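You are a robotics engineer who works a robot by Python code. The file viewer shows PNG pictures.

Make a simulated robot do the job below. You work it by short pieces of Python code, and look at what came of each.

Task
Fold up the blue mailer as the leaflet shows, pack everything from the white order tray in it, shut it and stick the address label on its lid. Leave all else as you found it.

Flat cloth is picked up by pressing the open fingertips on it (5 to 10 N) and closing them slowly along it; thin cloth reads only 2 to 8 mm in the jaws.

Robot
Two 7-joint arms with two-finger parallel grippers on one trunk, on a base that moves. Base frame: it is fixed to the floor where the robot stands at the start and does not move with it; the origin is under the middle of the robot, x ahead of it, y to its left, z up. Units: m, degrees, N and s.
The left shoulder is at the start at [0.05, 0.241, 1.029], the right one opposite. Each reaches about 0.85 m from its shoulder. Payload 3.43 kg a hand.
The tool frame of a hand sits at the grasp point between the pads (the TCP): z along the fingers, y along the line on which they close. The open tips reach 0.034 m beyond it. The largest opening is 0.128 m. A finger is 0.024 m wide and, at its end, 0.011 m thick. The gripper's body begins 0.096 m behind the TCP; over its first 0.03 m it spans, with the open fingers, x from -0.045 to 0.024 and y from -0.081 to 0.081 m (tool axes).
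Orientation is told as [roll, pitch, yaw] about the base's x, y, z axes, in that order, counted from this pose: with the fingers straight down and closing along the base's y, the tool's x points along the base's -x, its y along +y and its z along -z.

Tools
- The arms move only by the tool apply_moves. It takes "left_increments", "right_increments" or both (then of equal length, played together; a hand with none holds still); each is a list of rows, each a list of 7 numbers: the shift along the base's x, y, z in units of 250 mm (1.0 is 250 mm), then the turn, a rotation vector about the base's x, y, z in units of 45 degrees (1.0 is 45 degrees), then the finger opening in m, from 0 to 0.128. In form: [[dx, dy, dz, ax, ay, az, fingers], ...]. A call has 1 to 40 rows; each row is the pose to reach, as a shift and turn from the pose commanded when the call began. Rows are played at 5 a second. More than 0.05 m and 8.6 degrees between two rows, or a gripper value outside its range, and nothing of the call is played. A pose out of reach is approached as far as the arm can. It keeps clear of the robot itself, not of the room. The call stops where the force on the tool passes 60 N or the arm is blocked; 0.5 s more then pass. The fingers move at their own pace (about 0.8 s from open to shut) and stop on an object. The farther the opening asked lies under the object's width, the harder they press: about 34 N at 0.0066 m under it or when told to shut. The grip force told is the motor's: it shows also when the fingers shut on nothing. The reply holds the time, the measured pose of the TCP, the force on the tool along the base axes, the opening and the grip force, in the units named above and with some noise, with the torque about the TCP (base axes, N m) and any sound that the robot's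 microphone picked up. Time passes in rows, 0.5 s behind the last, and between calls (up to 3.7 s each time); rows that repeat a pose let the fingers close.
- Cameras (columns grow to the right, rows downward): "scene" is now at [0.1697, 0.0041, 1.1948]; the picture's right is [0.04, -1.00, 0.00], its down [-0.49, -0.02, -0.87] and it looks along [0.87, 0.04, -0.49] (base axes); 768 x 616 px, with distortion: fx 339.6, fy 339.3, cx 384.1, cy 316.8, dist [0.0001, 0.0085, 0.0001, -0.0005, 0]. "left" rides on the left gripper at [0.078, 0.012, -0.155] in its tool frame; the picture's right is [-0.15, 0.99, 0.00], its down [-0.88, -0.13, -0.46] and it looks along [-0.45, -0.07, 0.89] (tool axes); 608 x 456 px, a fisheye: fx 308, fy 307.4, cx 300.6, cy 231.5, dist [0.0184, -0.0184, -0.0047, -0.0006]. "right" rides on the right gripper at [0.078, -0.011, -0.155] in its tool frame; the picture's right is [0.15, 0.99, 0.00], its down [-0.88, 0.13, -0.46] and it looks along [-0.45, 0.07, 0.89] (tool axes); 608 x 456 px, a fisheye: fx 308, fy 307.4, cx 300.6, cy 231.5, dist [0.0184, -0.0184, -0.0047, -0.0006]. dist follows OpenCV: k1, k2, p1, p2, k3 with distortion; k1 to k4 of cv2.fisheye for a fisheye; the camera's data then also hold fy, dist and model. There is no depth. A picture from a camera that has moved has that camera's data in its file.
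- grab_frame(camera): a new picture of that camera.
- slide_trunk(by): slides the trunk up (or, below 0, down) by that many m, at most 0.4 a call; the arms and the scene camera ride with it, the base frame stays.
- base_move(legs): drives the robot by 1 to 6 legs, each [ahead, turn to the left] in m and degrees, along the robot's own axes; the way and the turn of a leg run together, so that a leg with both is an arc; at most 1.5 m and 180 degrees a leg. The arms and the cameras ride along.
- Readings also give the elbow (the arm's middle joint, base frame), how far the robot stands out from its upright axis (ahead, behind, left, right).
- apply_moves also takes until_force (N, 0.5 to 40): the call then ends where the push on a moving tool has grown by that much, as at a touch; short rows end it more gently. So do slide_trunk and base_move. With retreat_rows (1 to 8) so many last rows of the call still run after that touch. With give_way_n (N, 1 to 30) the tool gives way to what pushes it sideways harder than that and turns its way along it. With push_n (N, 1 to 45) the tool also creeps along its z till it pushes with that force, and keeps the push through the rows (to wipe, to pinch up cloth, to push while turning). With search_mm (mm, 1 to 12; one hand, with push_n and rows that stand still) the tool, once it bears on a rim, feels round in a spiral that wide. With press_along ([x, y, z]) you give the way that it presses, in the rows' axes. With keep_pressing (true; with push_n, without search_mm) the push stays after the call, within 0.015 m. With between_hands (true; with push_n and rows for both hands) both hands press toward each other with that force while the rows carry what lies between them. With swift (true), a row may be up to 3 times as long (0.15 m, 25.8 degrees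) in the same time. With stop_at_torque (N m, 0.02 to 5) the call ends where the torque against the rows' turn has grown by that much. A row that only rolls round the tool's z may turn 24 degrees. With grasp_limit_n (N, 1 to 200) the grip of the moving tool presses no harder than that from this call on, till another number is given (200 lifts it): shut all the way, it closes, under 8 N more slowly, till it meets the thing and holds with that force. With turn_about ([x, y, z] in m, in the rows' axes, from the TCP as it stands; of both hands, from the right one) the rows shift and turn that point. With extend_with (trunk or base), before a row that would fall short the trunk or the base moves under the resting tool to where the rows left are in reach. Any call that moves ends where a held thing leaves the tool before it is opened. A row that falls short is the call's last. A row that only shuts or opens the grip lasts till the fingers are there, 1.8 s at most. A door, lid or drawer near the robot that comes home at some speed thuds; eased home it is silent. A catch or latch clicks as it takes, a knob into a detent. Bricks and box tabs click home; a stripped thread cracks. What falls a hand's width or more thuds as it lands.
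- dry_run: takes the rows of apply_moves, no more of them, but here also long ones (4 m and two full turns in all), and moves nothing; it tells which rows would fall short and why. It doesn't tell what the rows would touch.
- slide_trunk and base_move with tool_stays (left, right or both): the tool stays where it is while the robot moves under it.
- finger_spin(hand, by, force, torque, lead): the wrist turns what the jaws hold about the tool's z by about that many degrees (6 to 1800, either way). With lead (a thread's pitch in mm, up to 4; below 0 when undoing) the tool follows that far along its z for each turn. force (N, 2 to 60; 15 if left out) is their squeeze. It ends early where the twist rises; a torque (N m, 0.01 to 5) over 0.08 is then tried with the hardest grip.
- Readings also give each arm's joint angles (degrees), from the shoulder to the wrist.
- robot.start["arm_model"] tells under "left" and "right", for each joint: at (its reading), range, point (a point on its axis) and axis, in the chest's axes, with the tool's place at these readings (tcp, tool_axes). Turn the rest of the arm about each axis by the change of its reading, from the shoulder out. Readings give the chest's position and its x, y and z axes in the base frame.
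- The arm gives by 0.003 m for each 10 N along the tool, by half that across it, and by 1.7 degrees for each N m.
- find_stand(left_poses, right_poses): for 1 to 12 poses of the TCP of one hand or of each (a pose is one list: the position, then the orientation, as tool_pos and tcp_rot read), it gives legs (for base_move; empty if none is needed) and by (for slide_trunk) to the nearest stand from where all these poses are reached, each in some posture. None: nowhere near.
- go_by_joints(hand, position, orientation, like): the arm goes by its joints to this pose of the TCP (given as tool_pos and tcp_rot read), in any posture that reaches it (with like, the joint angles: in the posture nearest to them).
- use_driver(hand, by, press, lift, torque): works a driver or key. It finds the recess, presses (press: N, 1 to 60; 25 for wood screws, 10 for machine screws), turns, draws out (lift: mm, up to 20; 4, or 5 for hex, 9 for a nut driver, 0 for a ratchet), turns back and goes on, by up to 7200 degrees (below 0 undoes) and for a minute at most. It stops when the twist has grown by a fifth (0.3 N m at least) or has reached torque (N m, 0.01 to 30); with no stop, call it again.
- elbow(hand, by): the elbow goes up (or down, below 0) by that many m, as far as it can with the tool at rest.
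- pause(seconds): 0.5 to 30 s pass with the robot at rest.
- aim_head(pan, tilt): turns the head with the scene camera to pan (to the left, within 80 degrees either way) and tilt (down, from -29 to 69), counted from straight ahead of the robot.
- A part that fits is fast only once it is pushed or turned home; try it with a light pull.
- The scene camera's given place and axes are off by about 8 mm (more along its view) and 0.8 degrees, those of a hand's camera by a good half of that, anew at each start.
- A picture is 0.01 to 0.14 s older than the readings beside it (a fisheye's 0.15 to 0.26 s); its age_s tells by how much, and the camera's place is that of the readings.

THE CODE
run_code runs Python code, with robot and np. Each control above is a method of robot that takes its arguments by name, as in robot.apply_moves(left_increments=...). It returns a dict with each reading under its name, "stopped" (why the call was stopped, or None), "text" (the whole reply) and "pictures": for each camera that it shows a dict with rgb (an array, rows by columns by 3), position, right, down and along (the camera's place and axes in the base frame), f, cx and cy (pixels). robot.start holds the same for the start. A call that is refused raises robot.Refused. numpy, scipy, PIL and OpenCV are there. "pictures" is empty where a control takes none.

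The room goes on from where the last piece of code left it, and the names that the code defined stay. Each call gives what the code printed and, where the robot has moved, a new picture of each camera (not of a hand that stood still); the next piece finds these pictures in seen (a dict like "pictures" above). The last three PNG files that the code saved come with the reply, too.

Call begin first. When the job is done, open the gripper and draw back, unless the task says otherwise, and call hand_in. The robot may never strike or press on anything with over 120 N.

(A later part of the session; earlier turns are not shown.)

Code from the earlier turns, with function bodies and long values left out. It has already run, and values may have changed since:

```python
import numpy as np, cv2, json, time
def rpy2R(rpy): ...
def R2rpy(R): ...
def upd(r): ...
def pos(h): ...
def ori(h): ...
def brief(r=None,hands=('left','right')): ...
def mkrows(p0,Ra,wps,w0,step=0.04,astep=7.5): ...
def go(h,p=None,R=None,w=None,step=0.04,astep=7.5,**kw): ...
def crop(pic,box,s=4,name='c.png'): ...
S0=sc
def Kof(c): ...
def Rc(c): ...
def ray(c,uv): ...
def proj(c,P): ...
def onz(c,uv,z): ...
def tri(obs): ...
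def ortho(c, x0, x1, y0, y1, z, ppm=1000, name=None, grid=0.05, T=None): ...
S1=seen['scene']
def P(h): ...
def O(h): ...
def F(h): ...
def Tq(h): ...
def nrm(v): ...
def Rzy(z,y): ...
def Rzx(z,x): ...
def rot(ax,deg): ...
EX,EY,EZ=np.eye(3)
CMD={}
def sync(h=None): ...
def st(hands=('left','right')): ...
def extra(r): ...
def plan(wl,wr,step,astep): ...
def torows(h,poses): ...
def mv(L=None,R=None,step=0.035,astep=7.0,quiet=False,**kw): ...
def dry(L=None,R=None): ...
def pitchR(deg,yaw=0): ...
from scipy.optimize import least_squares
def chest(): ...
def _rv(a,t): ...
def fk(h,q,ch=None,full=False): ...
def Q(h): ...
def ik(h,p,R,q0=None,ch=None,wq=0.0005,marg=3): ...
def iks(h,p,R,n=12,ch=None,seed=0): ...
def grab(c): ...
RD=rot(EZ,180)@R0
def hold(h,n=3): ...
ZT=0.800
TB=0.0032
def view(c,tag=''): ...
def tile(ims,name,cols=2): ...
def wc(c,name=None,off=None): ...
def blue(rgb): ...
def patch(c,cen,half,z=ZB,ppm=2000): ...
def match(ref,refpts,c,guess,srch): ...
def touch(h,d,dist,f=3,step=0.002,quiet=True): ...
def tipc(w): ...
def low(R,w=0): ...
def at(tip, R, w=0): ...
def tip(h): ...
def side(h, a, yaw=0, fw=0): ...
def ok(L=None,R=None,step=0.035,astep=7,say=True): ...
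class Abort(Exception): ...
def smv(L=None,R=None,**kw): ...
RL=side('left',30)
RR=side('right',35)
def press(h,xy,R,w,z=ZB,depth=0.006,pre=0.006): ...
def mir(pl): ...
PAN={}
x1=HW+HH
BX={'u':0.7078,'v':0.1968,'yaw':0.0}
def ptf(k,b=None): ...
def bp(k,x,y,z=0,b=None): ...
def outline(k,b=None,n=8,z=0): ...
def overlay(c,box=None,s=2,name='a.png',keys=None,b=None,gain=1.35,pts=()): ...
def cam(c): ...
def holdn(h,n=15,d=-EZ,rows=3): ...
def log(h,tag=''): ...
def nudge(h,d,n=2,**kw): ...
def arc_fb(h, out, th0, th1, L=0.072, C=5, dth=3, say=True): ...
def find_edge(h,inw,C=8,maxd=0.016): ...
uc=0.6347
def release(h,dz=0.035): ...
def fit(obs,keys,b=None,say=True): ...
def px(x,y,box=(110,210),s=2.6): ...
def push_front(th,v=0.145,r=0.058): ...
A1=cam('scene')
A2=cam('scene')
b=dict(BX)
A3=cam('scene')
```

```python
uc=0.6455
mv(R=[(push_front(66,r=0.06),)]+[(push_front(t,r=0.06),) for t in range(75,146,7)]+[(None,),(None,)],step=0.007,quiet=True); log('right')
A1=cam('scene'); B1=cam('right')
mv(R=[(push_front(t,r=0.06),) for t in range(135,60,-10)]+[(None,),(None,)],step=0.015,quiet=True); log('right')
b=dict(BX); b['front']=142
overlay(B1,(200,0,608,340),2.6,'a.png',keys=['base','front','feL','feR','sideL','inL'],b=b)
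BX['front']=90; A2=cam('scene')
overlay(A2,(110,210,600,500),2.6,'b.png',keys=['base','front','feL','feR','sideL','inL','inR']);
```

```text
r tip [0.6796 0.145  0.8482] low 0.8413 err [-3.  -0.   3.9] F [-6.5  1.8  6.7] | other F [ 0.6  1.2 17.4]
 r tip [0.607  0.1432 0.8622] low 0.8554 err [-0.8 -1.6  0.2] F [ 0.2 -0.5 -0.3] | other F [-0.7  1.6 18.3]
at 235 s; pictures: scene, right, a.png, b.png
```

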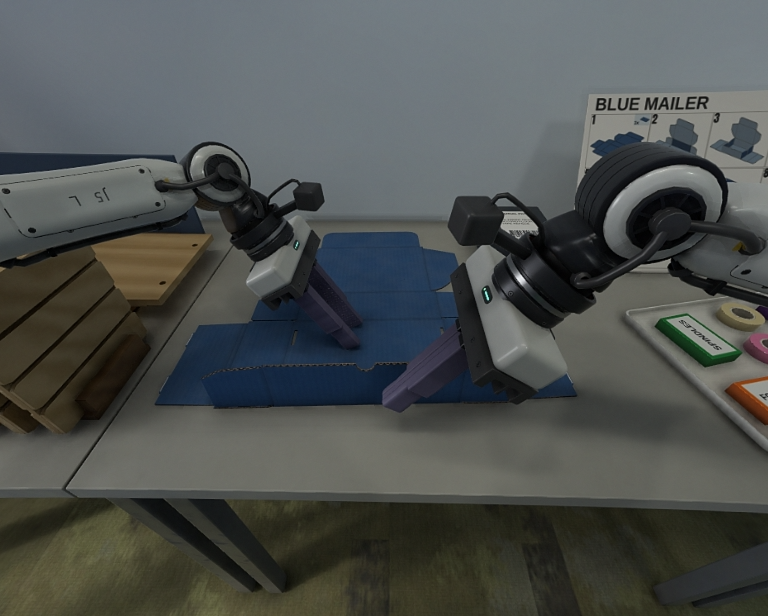

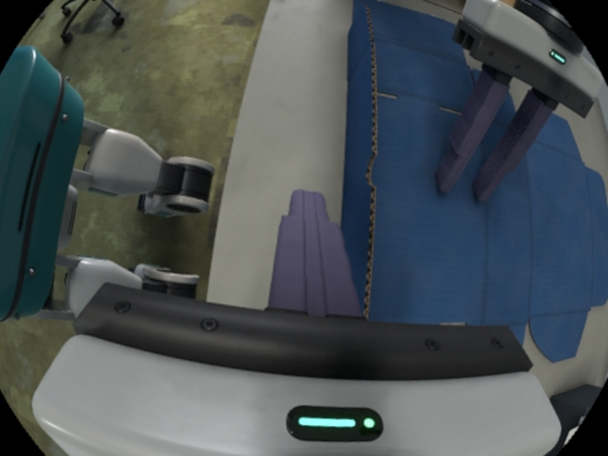

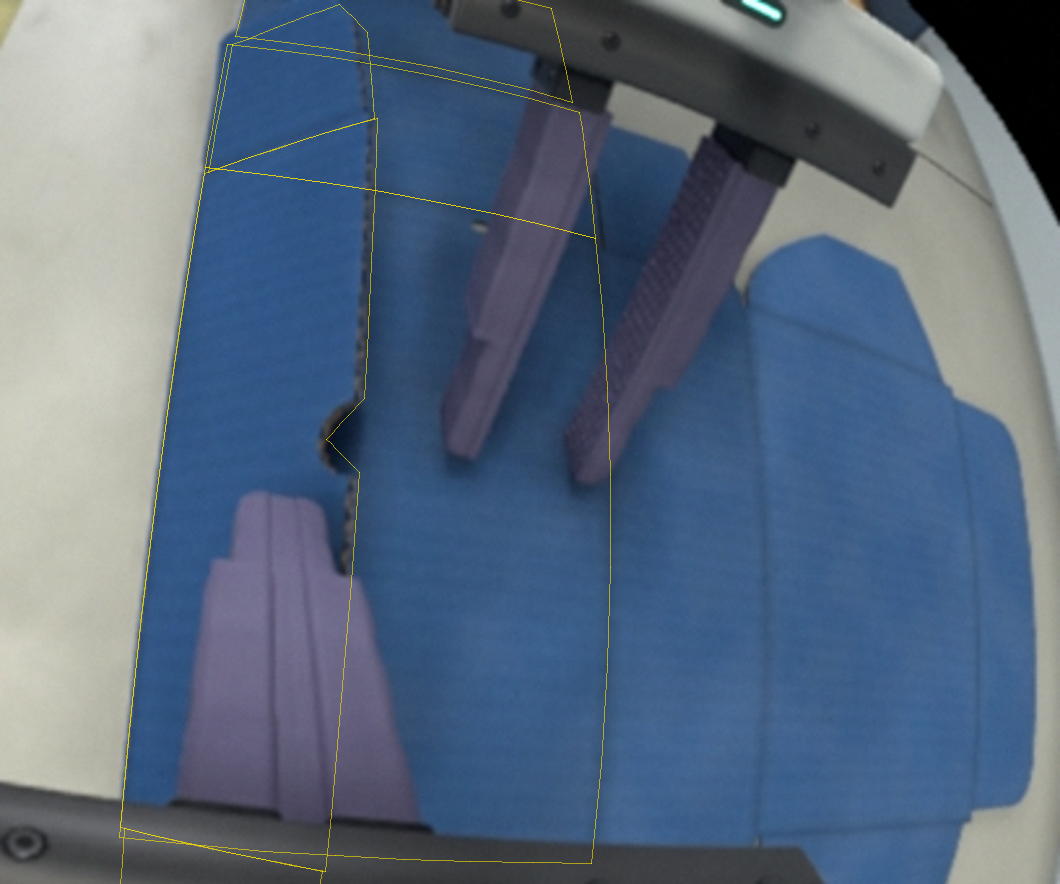

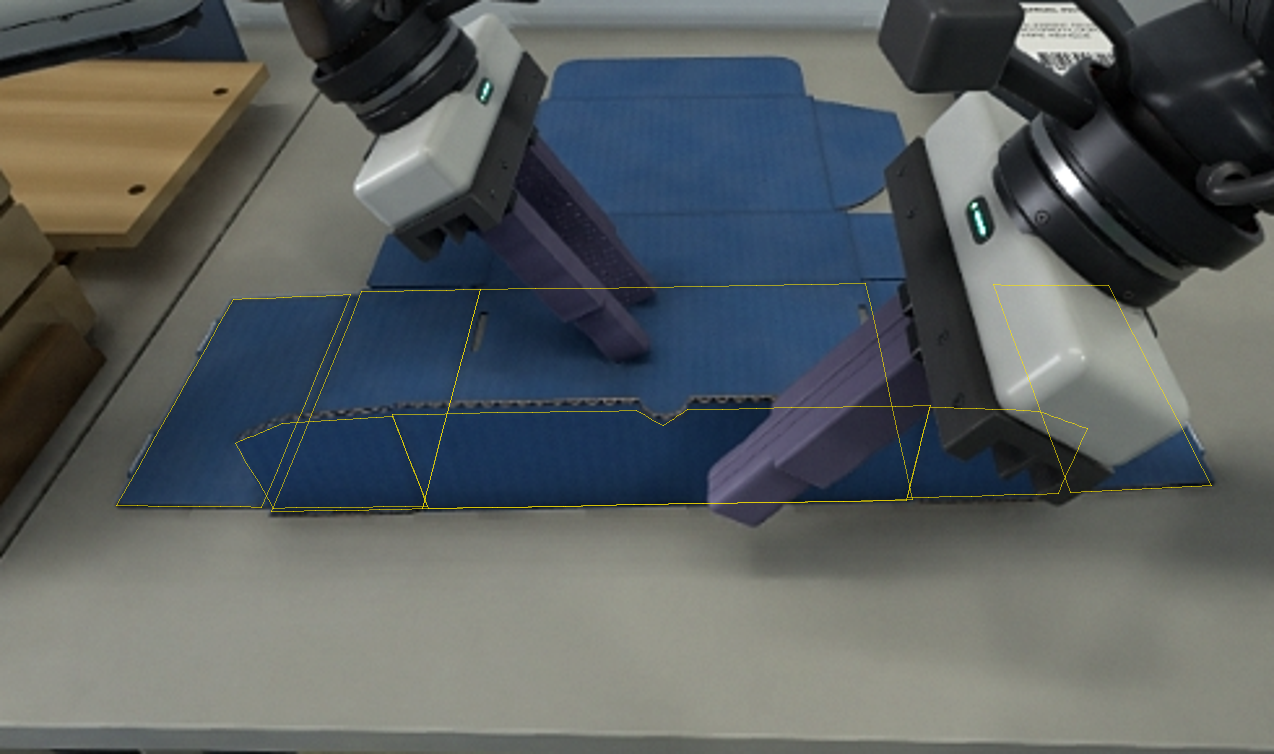

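```python
fit([(A2,'front',px(500,403)),(A2,'front',px(740,399))],['front'])
smv(R=[(at((0.59,0.10,0.92),RR),RR),((0.60,-0.15,0.95),RD)],quiet=True)
release('left')
RL=side('left',30,yaw=2.3)
press('left',(0.735,0.185),RL,0.07,depth=0)
DN=[float(x) for x in -EZ]
RL=side('left',30)
p=CMD['left'][0]
mv(L=[(None,),(None,),(None,),(p+[-0.078,-0.03,0],RL),(None,)],step=0.008,push_n=10,press_along=DN)
release('left')
A2=cam('scene'); BX.update(u=0.7226-0.078,v=0.148,yaw=0)
overlay(A2,(110,230,650,520),2.4,'b.png');
```

```text
{'front': 94.6} res [0. 0.]
released left [0.762  0.1999 0.8321] [-1.  -0.5 -0.1]
left touch at z 0.803 True F [-0.3  0.   0.7]
t 245.0 stopped: None
  l P [0.6569 0.1733 0.8386] err [0. 0. 0.] [0. 0. 0.] F [2.  2.3 9.4] w 0.0693 gf 0.1 q [ 100   38 -101  107  -70   56  -28]
released left [0.6542 0.1537 0.8396] [ 0.6  0.6 -0.4]
at 246 s; pictures: scene, right, left, b.png
```

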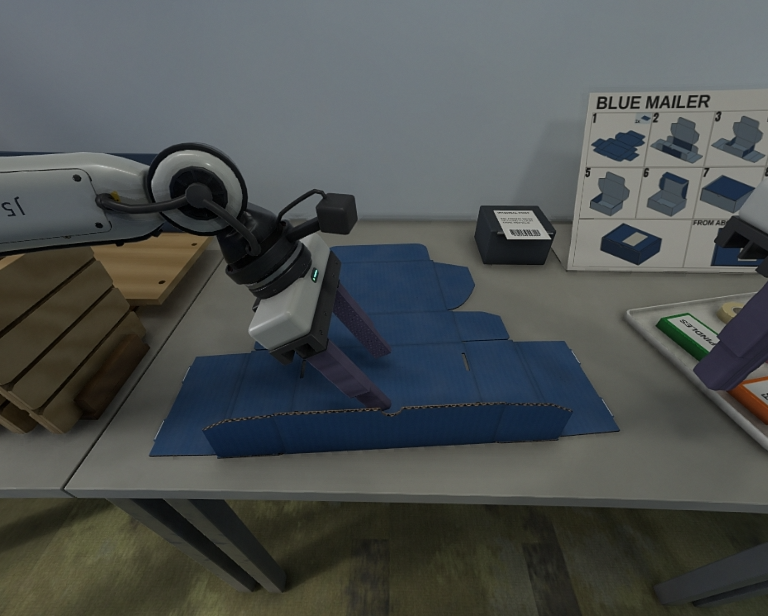

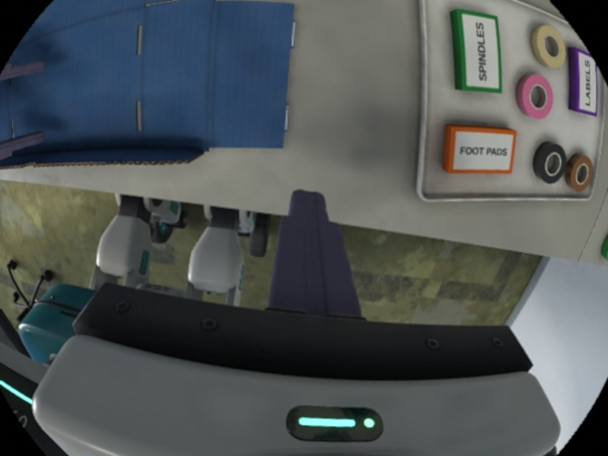

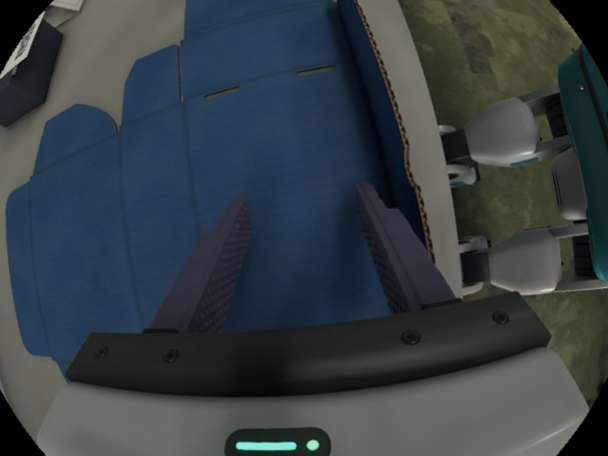

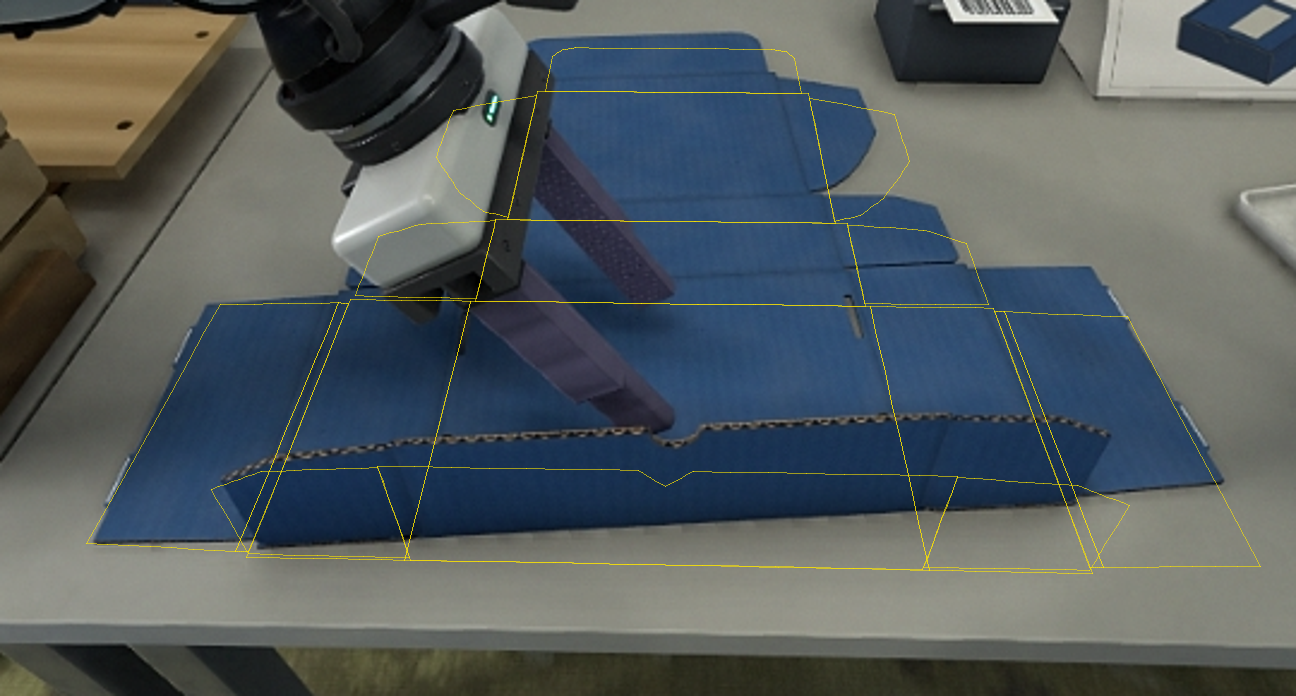

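```python
from scipy.ndimage import map_coordinates, gaussian_filter
def inpoly(pl,pts):
    pl=np.array(pl); x,y=pts[:,0],pts[:,1]; ins=np.zeros(len(pts),bool)
    for i in range(len(pl)):
        a,b=pl[i],pl[i-1]
        if a[1]!=b[1]: ins^=((a[1]>y)!=(b[1]>y))&(x<(b[0]-a[0])*(y-a[1])/(b[1]-a[1])+a[0])
    return ins
EDG={}
for k in PAN:
    pl=np.array(PAN[k][3]); pts=[];ns=[]
    for i in range(len(pl)):
        a,b=pl[i-1],pl[i]; l=np.linalg.norm(b-a)
        if l<0.012: continue
        d=(b-a)/l; n=np.array([d[1],-d[0]])
        if inpoly(pl,((a+b)/2+n*0.0005)[None])[0]: n=-n
        for t in np.arange(0.004,l-0.003,0.005):
            q=a+d*t
            if any(inpoly(PAN[j][3],(q+n*0.0007)[None])[0] for j in PAN if j!=k): continue
            pts.append(q);ns.append(n)
    if pts: EDG[k]=(np.array(pts),np.array(ns))
def occluded(c,X,k,b):
    o=np.zeros(len(X),bool)
    for j in PAN:
        if j==k: continue
        R,t=ptf(j,b); a=(c['position']-t)@R; q=(X-t)@R
        s=a[2]/(a[2]-q[:,2]+1e-12); h=a+(q-a)*s[:,None]
        o|=(s>0)&(s<1-0.004/np.linalg.norm(q-a,axis=1))&inpoly(PAN[j][3],h[:,:2])
    return o
def autofit(cams,keys,panels=None,b=None,srch=(14,8,4,3),say=True):
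    b=b if b is not None else BX
    sc=np.array([0.001 if k in('u','v') else 1 for k in keys])
    bl=[gaussian_filter(blue(c['rgb']),0.6) for c in cams]
    for N in srch:
        M=[]
        for c,B in zip(cams,bl):
            for k in (panels or EDG):
                if k not in EDG: continue
                R,t=ptf(k,b); zz=np.sign(((c['position']-t)@R)[2])*TB/2; q,n=EDG[k]
                loc=np.c_[q,np.full(len(q),zz)]; X=loc@R.T+t
                uv=proj(c,X); un=proj(c,X+np.c_[n,np.zeros(len(n))]@R.T*0.002)-uv
                ut=proj(c,X+np.c_[-n[:,1],n[:,0],np.zeros(len(n))]@R.T*0.002)-uv
                nn=np.c_[ut[:,1],-ut[:,0]]; nn/=np.linalg.norm(nn,axis=1)[:,None]+1e-9; nn*=np.sign((nn*un).sum(1))[:,None]
                g=np.arange(-N-2,N+2.01,0.5); sp=uv[:,None]+nn[:,None]*g[None,:,None]
                v=map_coordinates(B,[sp[...,1],sp[...,0]],order=1,cval=np.nan)
                gr=np.nan_to_num(v[:,:-6]-v[:,6:],nan=0); gg=g[3:-3]
                i=(gr*(1-0.3*np.abs(gg)/N)).argmax(1); ar=np.arange(len(i))
                good=(gr[ar,i]>0.17)&(v[ar,i]>0.2)&(v[ar,i+6]<0.12)&~occluded(c,X,k,b)&(i>0)&(i<len(gg)-1)&(np.abs((nn*un).sum(1))>0.12)
                if good.any(): M.append((c,k,loc[good],(uv+nn*gg[i][:,None])[good],nn[good]))
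        x0=np.array([b[k] for k in keys])/sc
        def res(x):
            bb=dict(b); bb.update(dict(zip(keys,x*sc))); rr=[]
            for c,k,loc,tg,nn in M:
                R,t=ptf(k,bb); rr.append(((proj(c,loc@R.T+t)-tg)*nn).sum(1))
            return np.r_[np.concatenate(rr),(x-x0)*0.05]
        s=least_squares(res,x0,loss='cauchy',f_scale=max(0.8,N/5)); b.update(dict(zip(keys,s.x*sc)))
    if say:
        cnt={}
        for m in M: cnt[m[1]]=cnt.get(m[1],0)+len(m[2])
        print({k:round(float(b[k]),4 if k in 'uv' else 1) for k in keys},'med',round(np.median(np.abs(s.fun)),2),cnt)
bx=(110,230)
fit([(A2,'inL',px(92,541,bx,2.4),(-.0735,.270)),(A2,'inR',px(1222,481,bx,2.4),(-.0735,-.270)),(A2,'wingR',px(859,89,bx,2.4),(x1+.125,-.172))],['u','v','yaw'])
autofit([A2],['u','v','yaw','front'])
overlay(A2,(110,230,650,520),2.4,'b.png');
```

```text
{'u': 0.6654, 'v': 0.1506, 'yaw': 4.2} res [ 1.3  0.3 -0.9  0.8 -0.8  0.5]
{'u': 0.6643, 'v': 0.1499, 'yaw': 4.3, 'front': 93.7} med 0.02 {'front': 44, 'lid': 2, 'tuck': 49, 'feL': 29, 'beL': 3, 'sideL': 16, 'inL': 54, 'wingL': 1, 'feR': 23, 'beR': 23, 'sideR': 15, 'inR': 54, 'wingR': 37}
at 246 s; pictures: b.png
```

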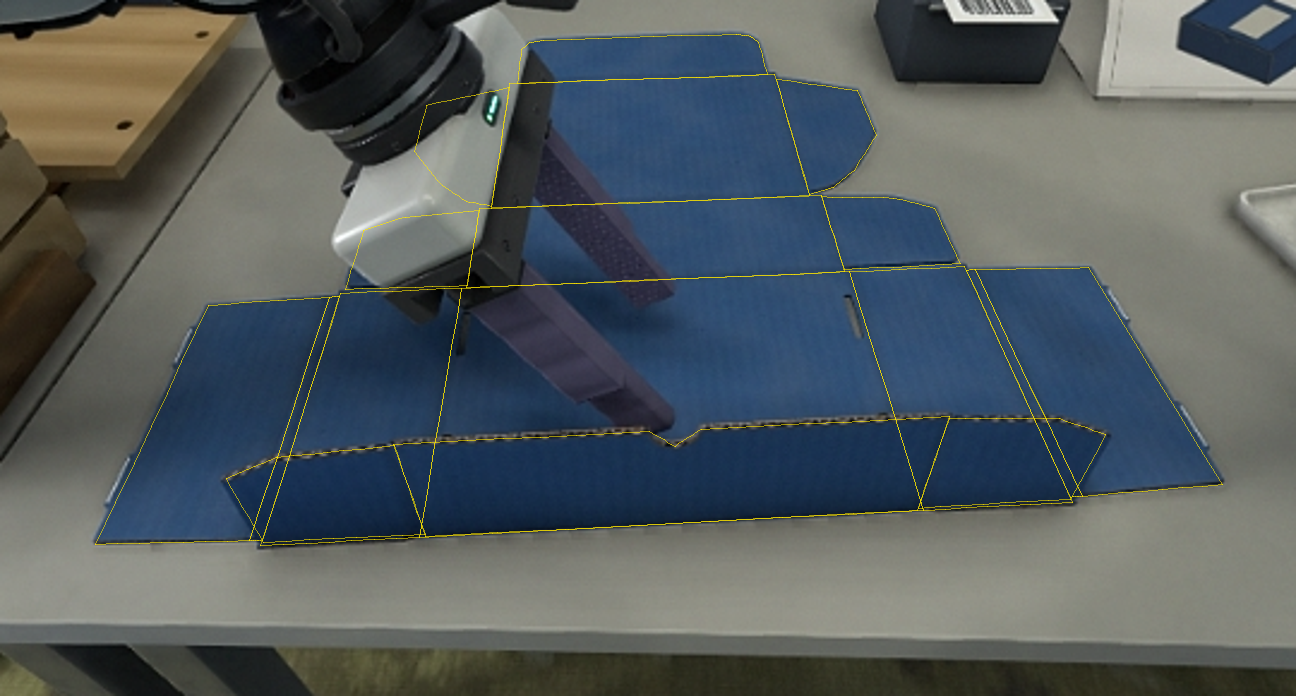

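```python
Rp=Rzx([0.17,0,-1],[1,0,0])  # wrist a little toward the robot would lean on the wall, so keep it upright
Rp=RD
smv(L=[(at((0.655,0.15,0.89),RL),),(at((0.64,0.15,0.89),Rp),Rp,0.11),(at((0.625,0.15,0.81),Rp),)],quiet=True)
smv(L=[(at((0.5815,0.15,0.81),Rp),),(None,),(at((0.61,0.15,0.81),Rp),)],step=0.008)
smv(L=[(at((0.63,0.17,0.89),Rp),),(at((0.65,0.25,0.89),RL),RL,0.07)],quiet=True)
A2=cam('scene'); BX.update(u=0.645,yaw=0)
autofit([A2],['u','v','yaw','front'])
overlay(A2,(110,230,650,520),2.4,'b.png');
```

```text
t 253.3 stopped: None
  l P [0.6112 0.1503 0.8442] err [1.2 0.3 0.2] [-0.3  0.1 -0.3] F [-0.4 -0.7  0.2] w 0.1098 gf 0.0 q [ 123   11 -116  103  -60   67   76]
{'u': 0.6449, 'v': 0.1482, 'yaw': 2.8, 'front': 87.8} med 0.02 {'front': 44, 'lid': 4, 'tuck': 59, 'feL': 30, 'beL': 11, 'sideL': 14, 'inL': 51, 'wingL': 18, 'feR': 31, 'beR': 23, 'sideR': 15, 'inR': 54, 'wingR': 38}
at 257 s; pictures: scene, left, b.png
```

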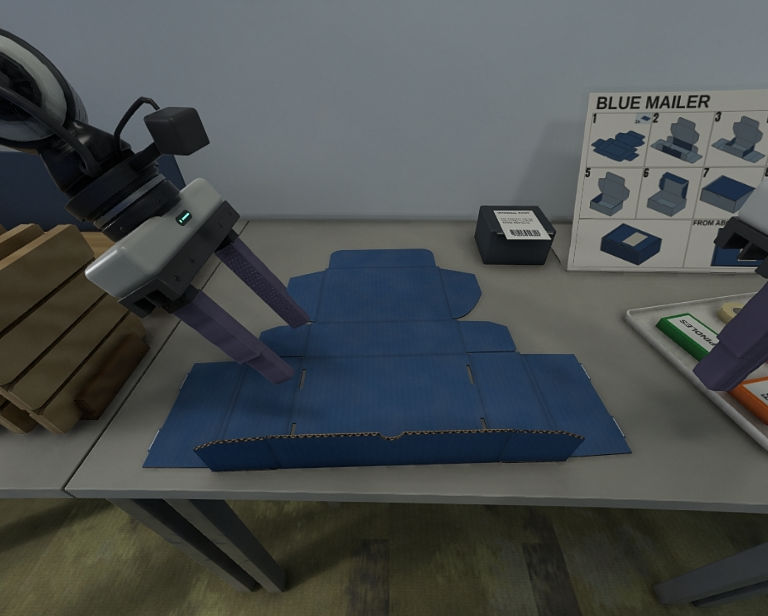

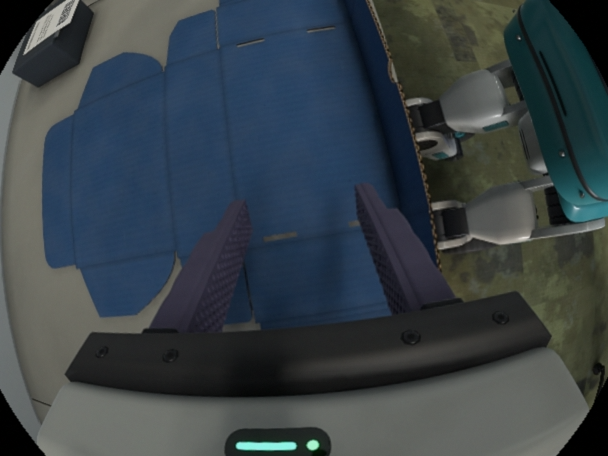

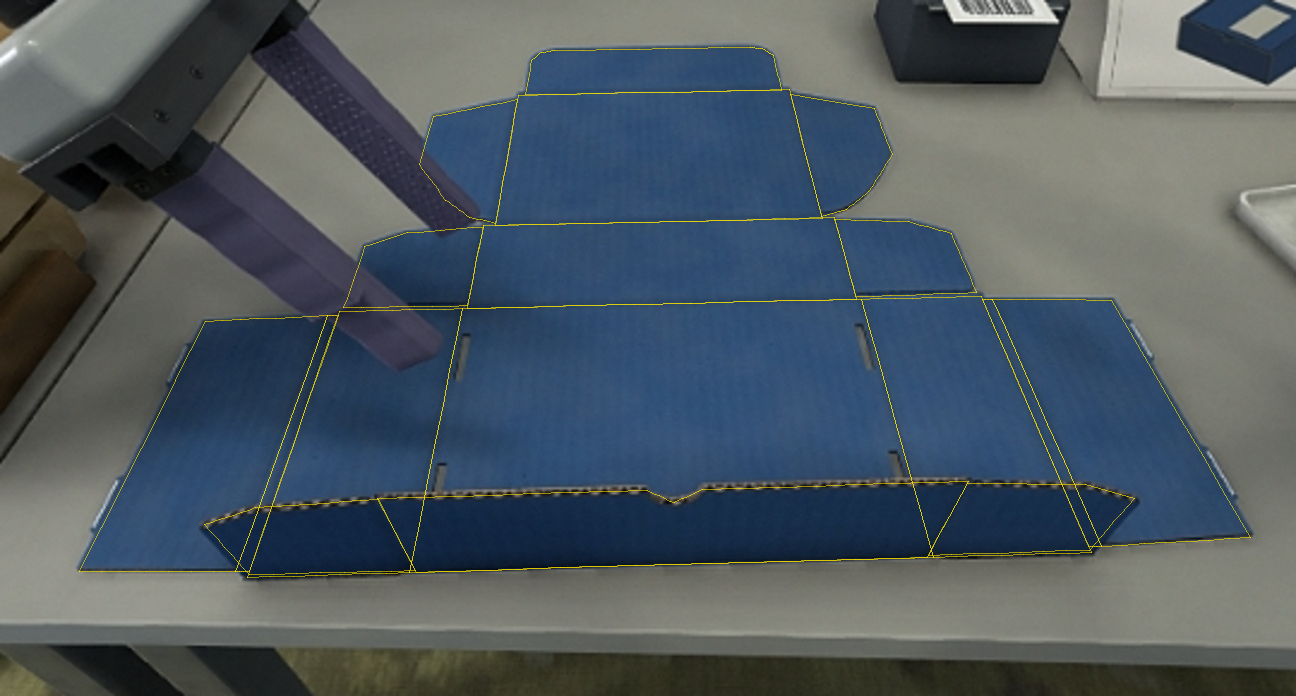

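```python
S0w=wc(S0,'scene'); S1w=wc(S1,'scene')
print('label corners',tri([(S0w,(400.5,260)),(A2,(503,239))]),tri([(S0w,(432.5,259.5)),(A2,(550,240))]))
print('disp',onz(A2,(482,264),ZT),onz(A2,(545,264),ZT),tri([(S0w,(389,241)),(A2,(478,207))]))
print('wood',tri([(S0w,(73,247)),(S1w,(78,238))]),onz(S1w,(65,448),ZT),onz(S1w,(148,362),ZT))
print('tray',onz(A2,(627,313),ZT+0.012),'leaflet',onz(A2,(568,270),ZT),tri([(S0w,(450,163)),(A2,(590,93))]))
crop(S0,(0,230,200,420),4,'a.png')
def Bp(x,y,z,b=None):
    b=b or BX; return rot(EZ,b['yaw'])@np.array([x,y,0.])+[b['u'],b['v'],ZT+z]
def Br(R,b=None): return rot(EZ,(b or BX)['yaw'])@R
def Bv(v,b=None): return rot(EZ,(b or BX)['yaw'])@np.array(v,float)
def toB(p,b=None):
    b=b or BX; return rot(EZ,-b['yaw'])@(np.array(p)-[b['u'],b['v'],ZT])
GRID={}
for k in PAN:
    pl=np.array(PAN[k][3]); X,Y=np.meshgrid(np.arange(pl[:,0].min(),pl[:,0].max(),0.005),np.arange(pl[:,1].min(),pl[:,1].max(),0.005))
    g=np.c_[X.ravel(),Y.ravel()]; g=g[inpoly(pl,g)]; p2=np.r_[pl,pl[:1]]
    e=np.concatenate([np.linspace(p2[i],p2[i+1],int(np.linalg.norm(p2[i+1]-p2[i])/0.003)+2) for i in range(len(pl))])
    g=np.r_[g,e]; GRID[k]=np.c_[g,np.zeros(len(g))]
def hboxes(h,w):
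    s=1 if h=='left' else -1; B={}
    for n,sg in(('a',1),('b',-1)):
        B['tip'+n]=([-.012,min(sg*w/2,sg*(w/2+.011)),0.002],[.012,max(sg*w/2,sg*(w/2+.011)),.034])
        B['fin'+n]=([-.012,min(sg*w/2,sg*(w/2+.018)),-.096],[.012,max(sg*w/2,sg*(w/2+.018)),0.002])
    B['body']=([-.030,-.081,-.16],[.026,.081,-.096]); B['bump']=([-.046,-.022,-.135],[0,.022,-.096])
    B['wrist']=([-.042,-.042,-.2],[.042,.042,-.16]); B['j6']=([-.055,-.055,-.29],[.055,.055,-.2])
    B['cam']=([.062,s*.012-.022,-.195],[.115,s*.012+.022,-.145])
    return {k:(np.array(a),np.array(b)) for k,(a,b) in B.items()}
def sdf(lo,hi,X):
    q=np.abs(X-(lo+hi)/2)-(hi-lo)/2; return np.linalg.norm(np.maximum(q,0),axis=1)+np.minimum(q.max(1),0)
def boxpts(lo,hi,d=0.012):
    g=[np.linspace(a,b,max(2,int((b-a)/d)+1)) for a,b in zip(lo,hi)]; X=np.stack(np.meshgrid(*g),-1).reshape(-1,3); return X[np.abs(sdf(np.array(lo),np.array(hi),X))<1e-6]
OBST={'wood':([0.55,0.495,0.8],[0.80,1.0,0.87]),'wood2':([0.55,0.53,0.8],[0.80,1.0,1.0]),'disp':([0.96,-0.17,0.8],[1.11,-0.03,0.89]),'label':([0.925,-0.15,0.87],[0.97,-0.05,0.89]),'tray':([0.54,-0.68,0.8],[0.87,-0.24,0.835]),'leaf':([0.94,-0.65,0.8],[1.1,-0.18,1.1]),'table':([0.536,-1.5,0.77],[1.15,1.5,0.8]),'wall':([1.14,-2,0],[1.3,2,2])}
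def clear(h,p,R,w,b=None,thr=0.01,skip=()):
    out=[]
    PP={k:GRID[k]@ptf(k,b)[0].T+ptf(k,b)[1] for k in PAN}
    for n,(lo,hi) in hboxes(h,w).items():
        for k,X in PP.items():
            d=sdf(lo,hi,(X-p)@R).min()-TB/2
            if d<thr and k not in skip: out.append('%s-%s %.0f'%(n,k,d*1000))
        X=boxpts(lo,hi)@R.T+p
        for k,(a,bb) in OBST.items():
            d=sdf(np.array(a),np.array(bb),X).min()
            if d<(thr if k=='table' else 2*thr) and k not in skip: out.append('%s-%s %.0f'%(n,k,d*1000))
    return out
```

```text
label corners (array([ 0.9552, -0.0574,  0.8634]), [array([-0.2,  0.4]), array([ 0.3, -0.5])]) (array([ 0.9375, -0.1329,  0.8711]), [array([-0. ,  0.1]), array([ 0.1, -0.1])])
disp [ 0.9678 -0.0332  0.8   ] [ 0.9696 -0.1567  0.8   ] (array([ 1.092 , -0.0375,  0.8627]), [array([-0.2,  0.5]), array([ 0.4, -0.7])])
wood (array([0.7805, 0.5356, 0.9757]), [array([-0.1, -0. ]), array([0.1, 0. ])]) [0.5992 0.5243 0.8   ] [0.7336 0.5031 0.8   ]
tray [ 0.8121 -0.2305  0.812 ] leaflet [ 0.9494 -0.1938  0.8   ] (array([ 1.092 , -0.1894,  1.0628]), [array([ 0. , -0.3]), array([-0.2,  0.5])])
at 257 s; pictures: a.png
```

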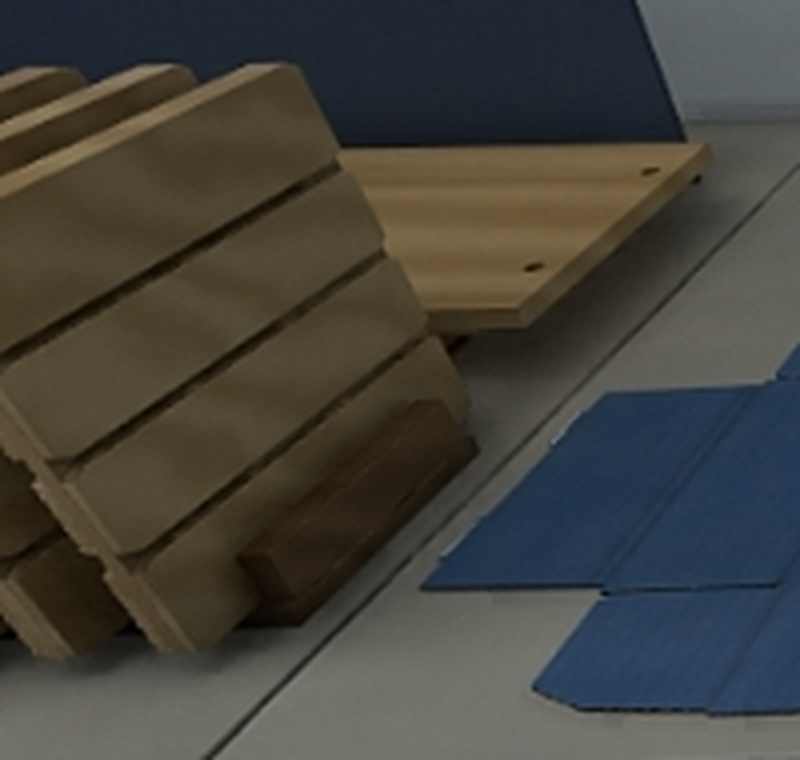

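```python
OBST['wood2']=([0.55,0.515,0.8],[0.80,1.0,0.985]); OBST['tray']=([0.54,-0.68,0.8],[0.84,-0.222,0.835]); OBST['label']=([0.93,-0.14,0.855],[0.97,-0.05,0.875]); OBST['disp']=([0.965,-0.16,0.8],[1.11,-0.03,0.87])
Rg=Br(side('left',12))
pg=at(Bp(-0.0805,0.0,0.022),Rg)
print(clear('left',pg,Rg,0.03))
smv(L=[(pg+[0,0.01,0.075],Rg,0.035),(pg,)],step=0.02)
mv(L=[(None,None,0.0),(None,),(None,)],grasp_limit_n=18)
def about(p,R,c,ax,deg):
    M=rot(ax,deg); return (c+M@(p-c),M@R)
c0=Bp(0,0.27,0)
smv(L=[about(pg,Rg,c0,Bv(EX),-a) for a in(3,6,9,12,15)]+[(None,)],step=0.008)
```

```text
[]
t 259.8 stopped: None
  l P [0.5658 0.151  0.8566] err [ 1.6 -0.3 -1.2] [-0. -0.  0.] F [-0.2  0.6  0.3] w 0.0352 gf 0.1 q [ 117   25 -106  118  -70   64   -1]
t 262.3 stopped: None
  l P [0.5657 0.1505 0.8577] err [ 1.5 -0.9 -0.1] [0.1 0.  0. ] F [-0.  -0.3  0.1] w 0.0029 gf 17.1 q [ 117   25 -105  118  -70   64   -1]
t 264.8 stopped: None
  l P [0.5643 0.1763 0.9222] err [ 1.3  1.  -1.6] [0.2 0.1 0.1] F [ 0.  -0.1 -1.1] w 0.003 gf 17.4 q [117  42 -97 124 -63  62 -10]
at 265 s; pictures: scene, left
```

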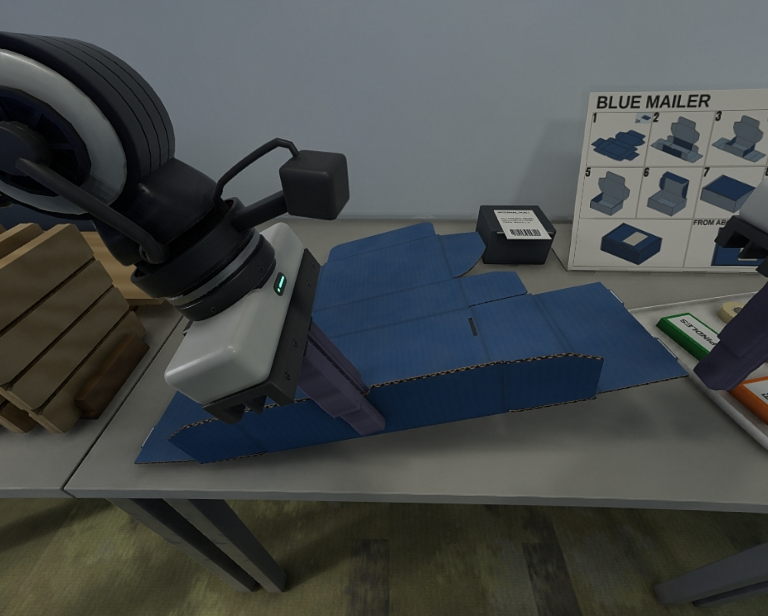

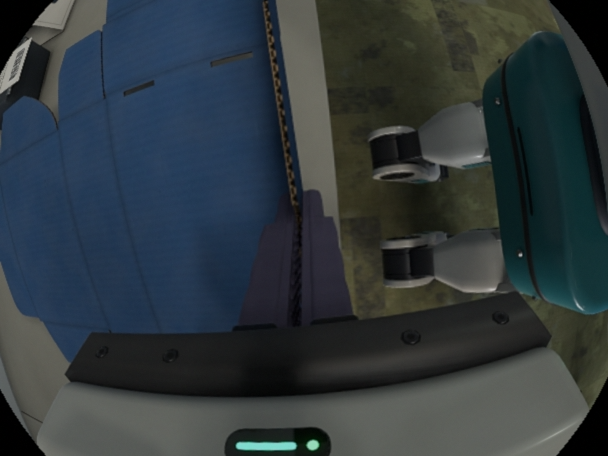

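```python
def ptf(k,b=None):
    b=b or BX
    if k=='base': return rot(EZ,b['yaw'])@_rv(EY,np.radians(b.get('pitch',0)))@_rv(EX,np.radians(b.get('roll',0))),np.array([b['u'],b['v'],ZT+TB/2+b.get('dz',0)*0.001])
    par,pt,ax,_=PAN[k]; R,t=ptf(par,b); Rh=_rv(np.array([ax[0],ax[1],0.]),np.radians(b[k])); p=np.array([pt[0],pt[1],0])
    return R@Rh,t+R@(p-Rh@p)
BX.update(roll=0,pitch=0,dz=0)
p,R=CMD['left']; M=rot(EZ,-2.8)
smv(L=[(p+[-0.010,0,0],M@R),(None,)],step=0.005,astep=1.5)
pg=pg+[-0.010,0,0]; Rg=M@Rg
A2=cam('scene'); A3=cam('left')
BT=dict(BX); BT.update(u=0.634,v=0.153,yaw=0,roll=-15,pitch=3,dz=65,back=-2,lid=-1)
autofit([A2],['u','v','yaw','roll','pitch','dz','back','sideR','front'],b=BT)
overlay(A2,(110,200,720,520),2.2,'b.png',b=BT)
print([np.round(bp('wingR',x1+.066,-.172,b=BT),3),np.round(bp('lid',0.205,-.095,b=BT),3)])
BF=dict(BX); BF.update(u=0.634,v=0.146,yaw=0,back=20,lid=8)
Rf=side('right',78,yaw=-6)
def tc(t,R): return np.array(t)-R@[0,0,0.034]
for t in [(0.825,-0.07,0.93),(0.825,-0.07,0.855),(0.832,-0.01,0.848),(0.839,0.052,0.836)]:
    print(t,clear('right',tc(t,Rf),Rf,0,BT))
print(clear('right',tc(t,Rf),Rf,0,BF))
print(ok(R=[(tc((0.76,-0.13,0.98),side('right',45)),side('right',45)),(tc((0.825,-0.07,0.93),Rf),Rf),(tc((0.825,-0.07,0.855),Rf),),(tc((0.839,0.052,0.836),Rf),)]))
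```

```text
t 265.7 stopped: None
  l P [0.5541 0.1754 0.9233] err [ 1.2  0.2 -0.5] [ 0.   0.1 -0. ] F [ 0.3  0.3 -0.8] w 0.003 gf 17.8 q [116  43 -96 125 -62  62 -12]
{'u': 0.6283, 'v': 0.1578, 'yaw': -1.7, 'roll': -15.1, 'pitch': 5.5, 'dz': 70.1, 'back': 1.5, 'sideR': -0.3, 'front': 83.2} med 0.43 {'front': 27, 'lid': 3, 'tuck': 59, 'feL': 22, 'sideL': 14, 'inL': 20, 'wingL': 3, 'feR': 28, 'beR': 23, 'sideR': 14, 'inR': 53, 'wingR': 24}
[array([ 0.844, -0.014,  0.898]), array([0.832, 0.061, 0.879])]
(0.825, -0.07, 0.93) []
(0.825, -0.07, 0.855) ['bump-tray 5', 'wrist-tray 19', 'j6-tray 15']
(0.832, -0.01, 0.848) ['wrist-tray 15', 'j6-tray 8']
(0.839, 0.052, 0.836) ['j6-tray 4']
['tipa-lid 3', 'tipa-wingR -0', 'fina-wingR -9', 'tipb-lid -2', 'tipb-wingR -3', 'finb-wingR -10', 'j6-tray 4']
(True, 'every row is in reach')
at 266 s; pictures: scene, left, b.png
```

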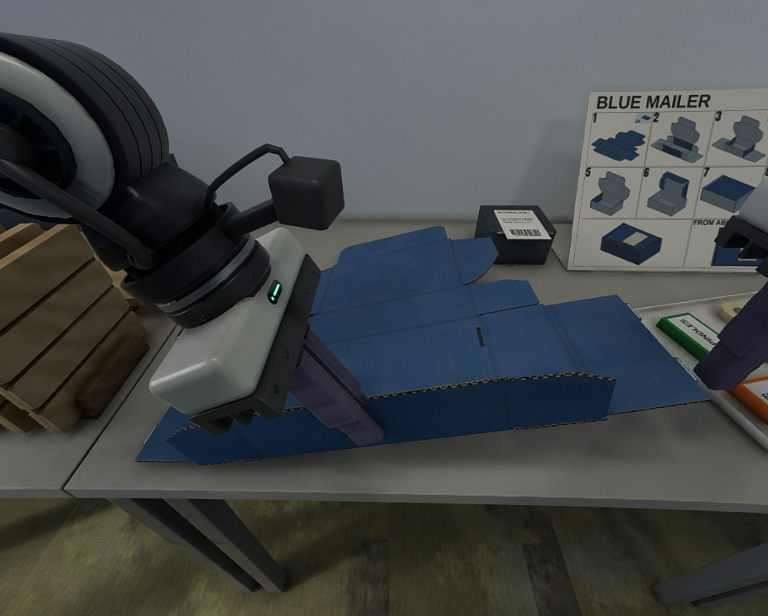

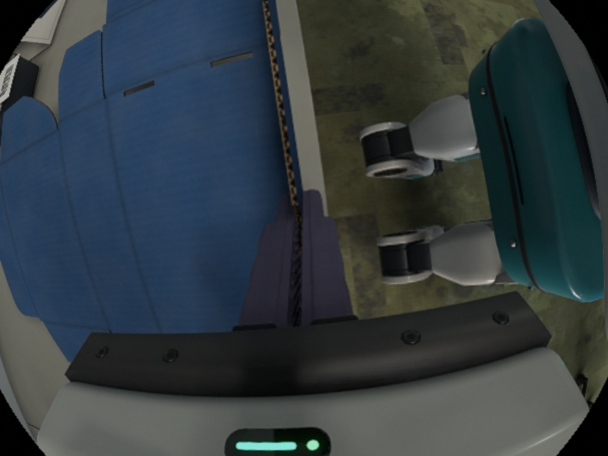

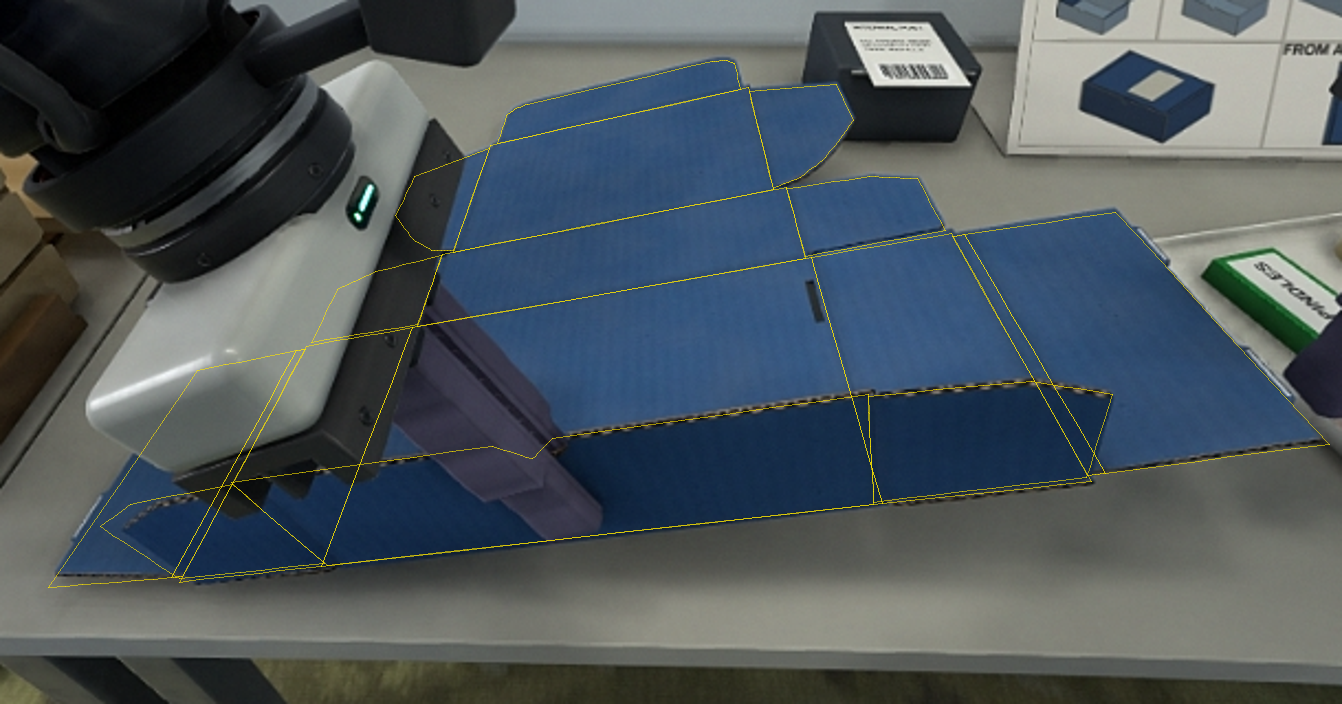

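```python
Rf=side('right',80,yaw=-6)
smv(R=[(tc((0.74,-0.17,1.0),side('right',45)),side('right',45)),(tc((0.825,-0.08,0.96),Rf),Rf),(tc((0.825,-0.06,0.868),Rf),)],step=0.025)
B1=cam('right')
smv(R=[(tc((0.832,-0.005,0.859),Rf),),(tc((0.839,0.052,0.846),Rf),)],step=0.012)
overlay(B1,None,2,'a.png',b=BT);
```

```text
t 271.6 stopped: None
  r P [ 0.8188 -0.0956  0.8757] err [-2.7 -2.3  1.8] [-0.4 -0.2  0.1] F [0.3 0.6 0.3] w 0.0002 gf 24.3 q [ 64  44 -57  48 -33  84 -91]
t 274.0 stopped: None
  r P [0.8334 0.0178 0.8533] err [-2.1 -0.9  1.4] [-0.5 -0.2  0.2] F [-0.4 -0.8  0. ] w 0.0002 gf 24.4 q [ 61  36 -58  55 -37  70 -88]
at 274 s; pictures: scene, right, a.png
```

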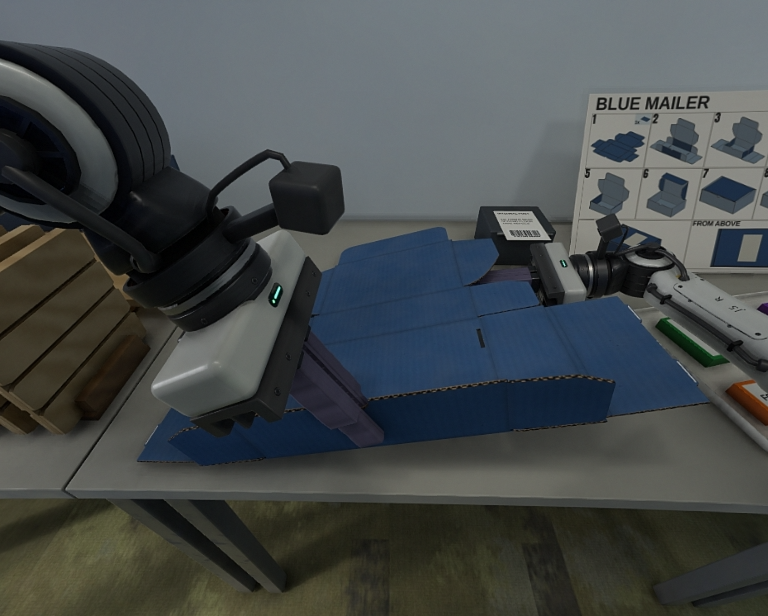

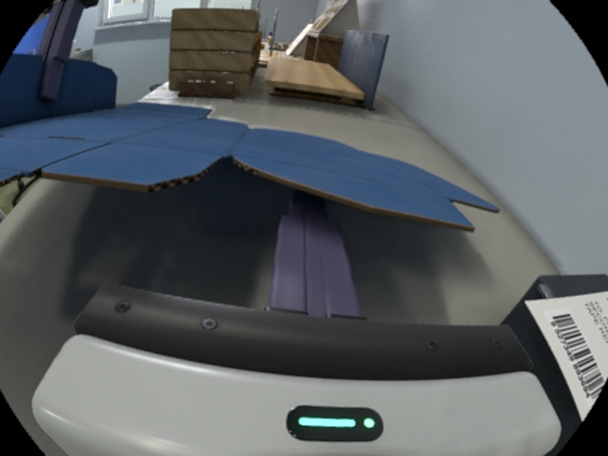

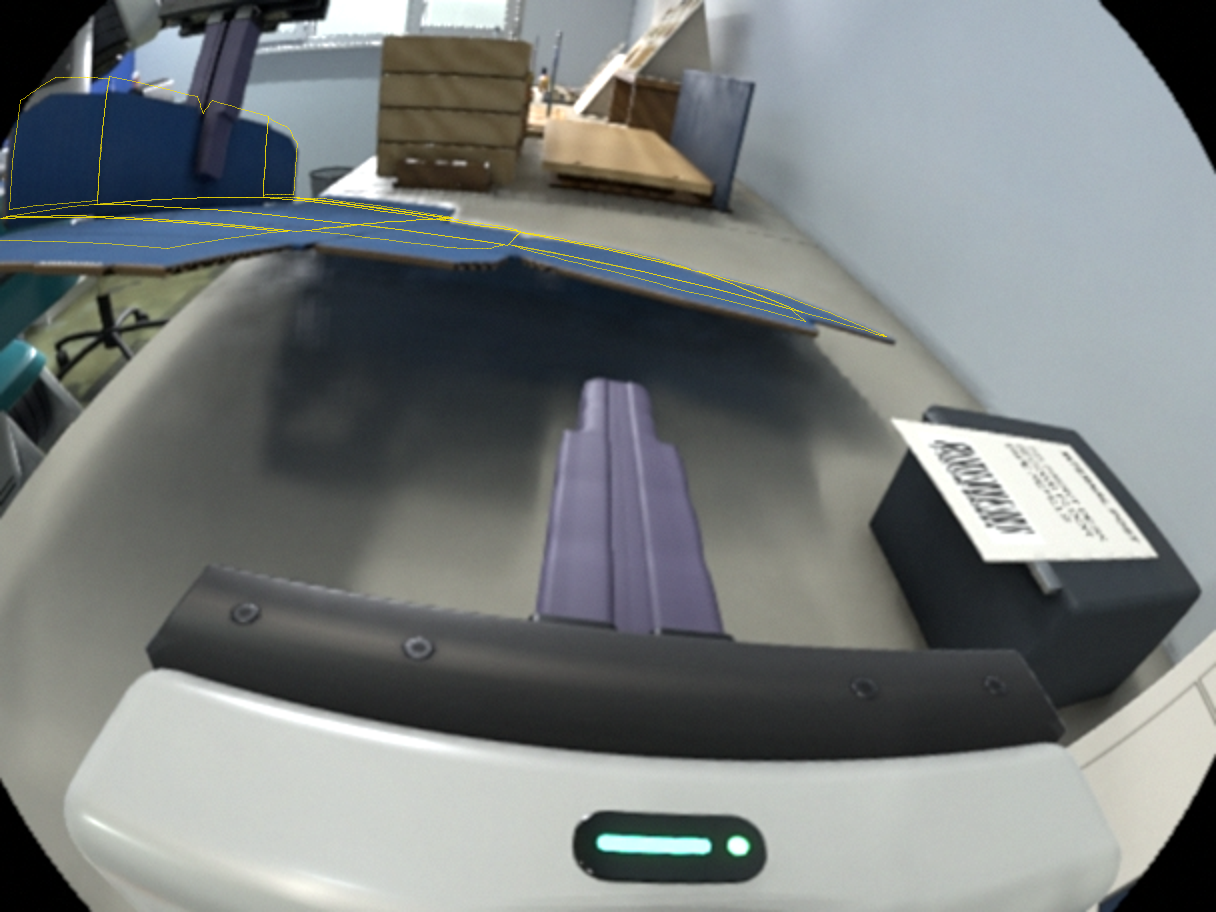

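```python
LABV=[B1,cam('right')]
print(np.round(fk('right',Q('right'),full=True)[2],3))
c0=np.array([0.634,0.418,ZT])
smv(L=[about(pg+EZ*0.001,Rg,c0,EX,-a) for a in(12,9,6,3,0)]+[(None,)],step=0.008)
mv(L=[(None,None,0.04),(None,),(None,)],quiet=True)
smv(L=[(pg+[0,0.012,0.075],)],step=0.02)
A2=cam('scene'); B1=cam('right')
BT=dict(BX); BT.update(u=0.634,v=0.148,yaw=0,roll=0,pitch=-9,dz=12,back=2,lid=-1)
autofit([A2,B1],['u','v','yaw','roll','pitch','dz','back','lid','front'],b=BT)
overlay(A2,(110,200,720,520),2.2,'b.png',b=BT);
```

```text
[[ 0.276 -0.042  1.031]
 [ 0.277 -0.107  1.031]
 [ 0.345 -0.16   0.995]
 [ 0.515 -0.27   0.915]
 [ 0.612 -0.263  0.903]
 [ 0.809 -0.212  0.895]
 [ 0.815 -0.158  0.886]]
t 277.2 stopped: None
  l P [0.5554 0.1517 0.8586] err [ 1.3  0.3 -0.2] [-0.2  0.3 -0.1] F [-0.1  0.6 -0.1] w 0.003 gf 17.6 q [ 116   25 -104  120  -70   64   -2]
t 280.0 stopped: None
  l P [0.5544 0.1639 0.9328] err [0.3 0.5 0. ] [-0.2  0.2 -0.1] F [ 0.1  0.2 -0.2] w 0.04 gf 0.0 q [122  28 -98 116 -59  73  -7]
{'u': 0.6297, 'v': 0.1432, 'yaw': 0.3, 'roll': -4.8, 'pitch': -8.8, 'dz': 28.2, 'back': -1.6, 'lid': 0.9, 'front': 94.7} med 0.12 {'front': 68, 'lid': 4, 'tuck': 98, 'feL': 54, 'sideL': 14, 'inL': 76, 'feR': 30, 'beR': 36, 'sideR': 15, 'inR': 59, 'wingR': 28, 'back': 1, 'beL': 21, 'wingL': 39}
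at 280 s; pictures: scene, left, b.png
```

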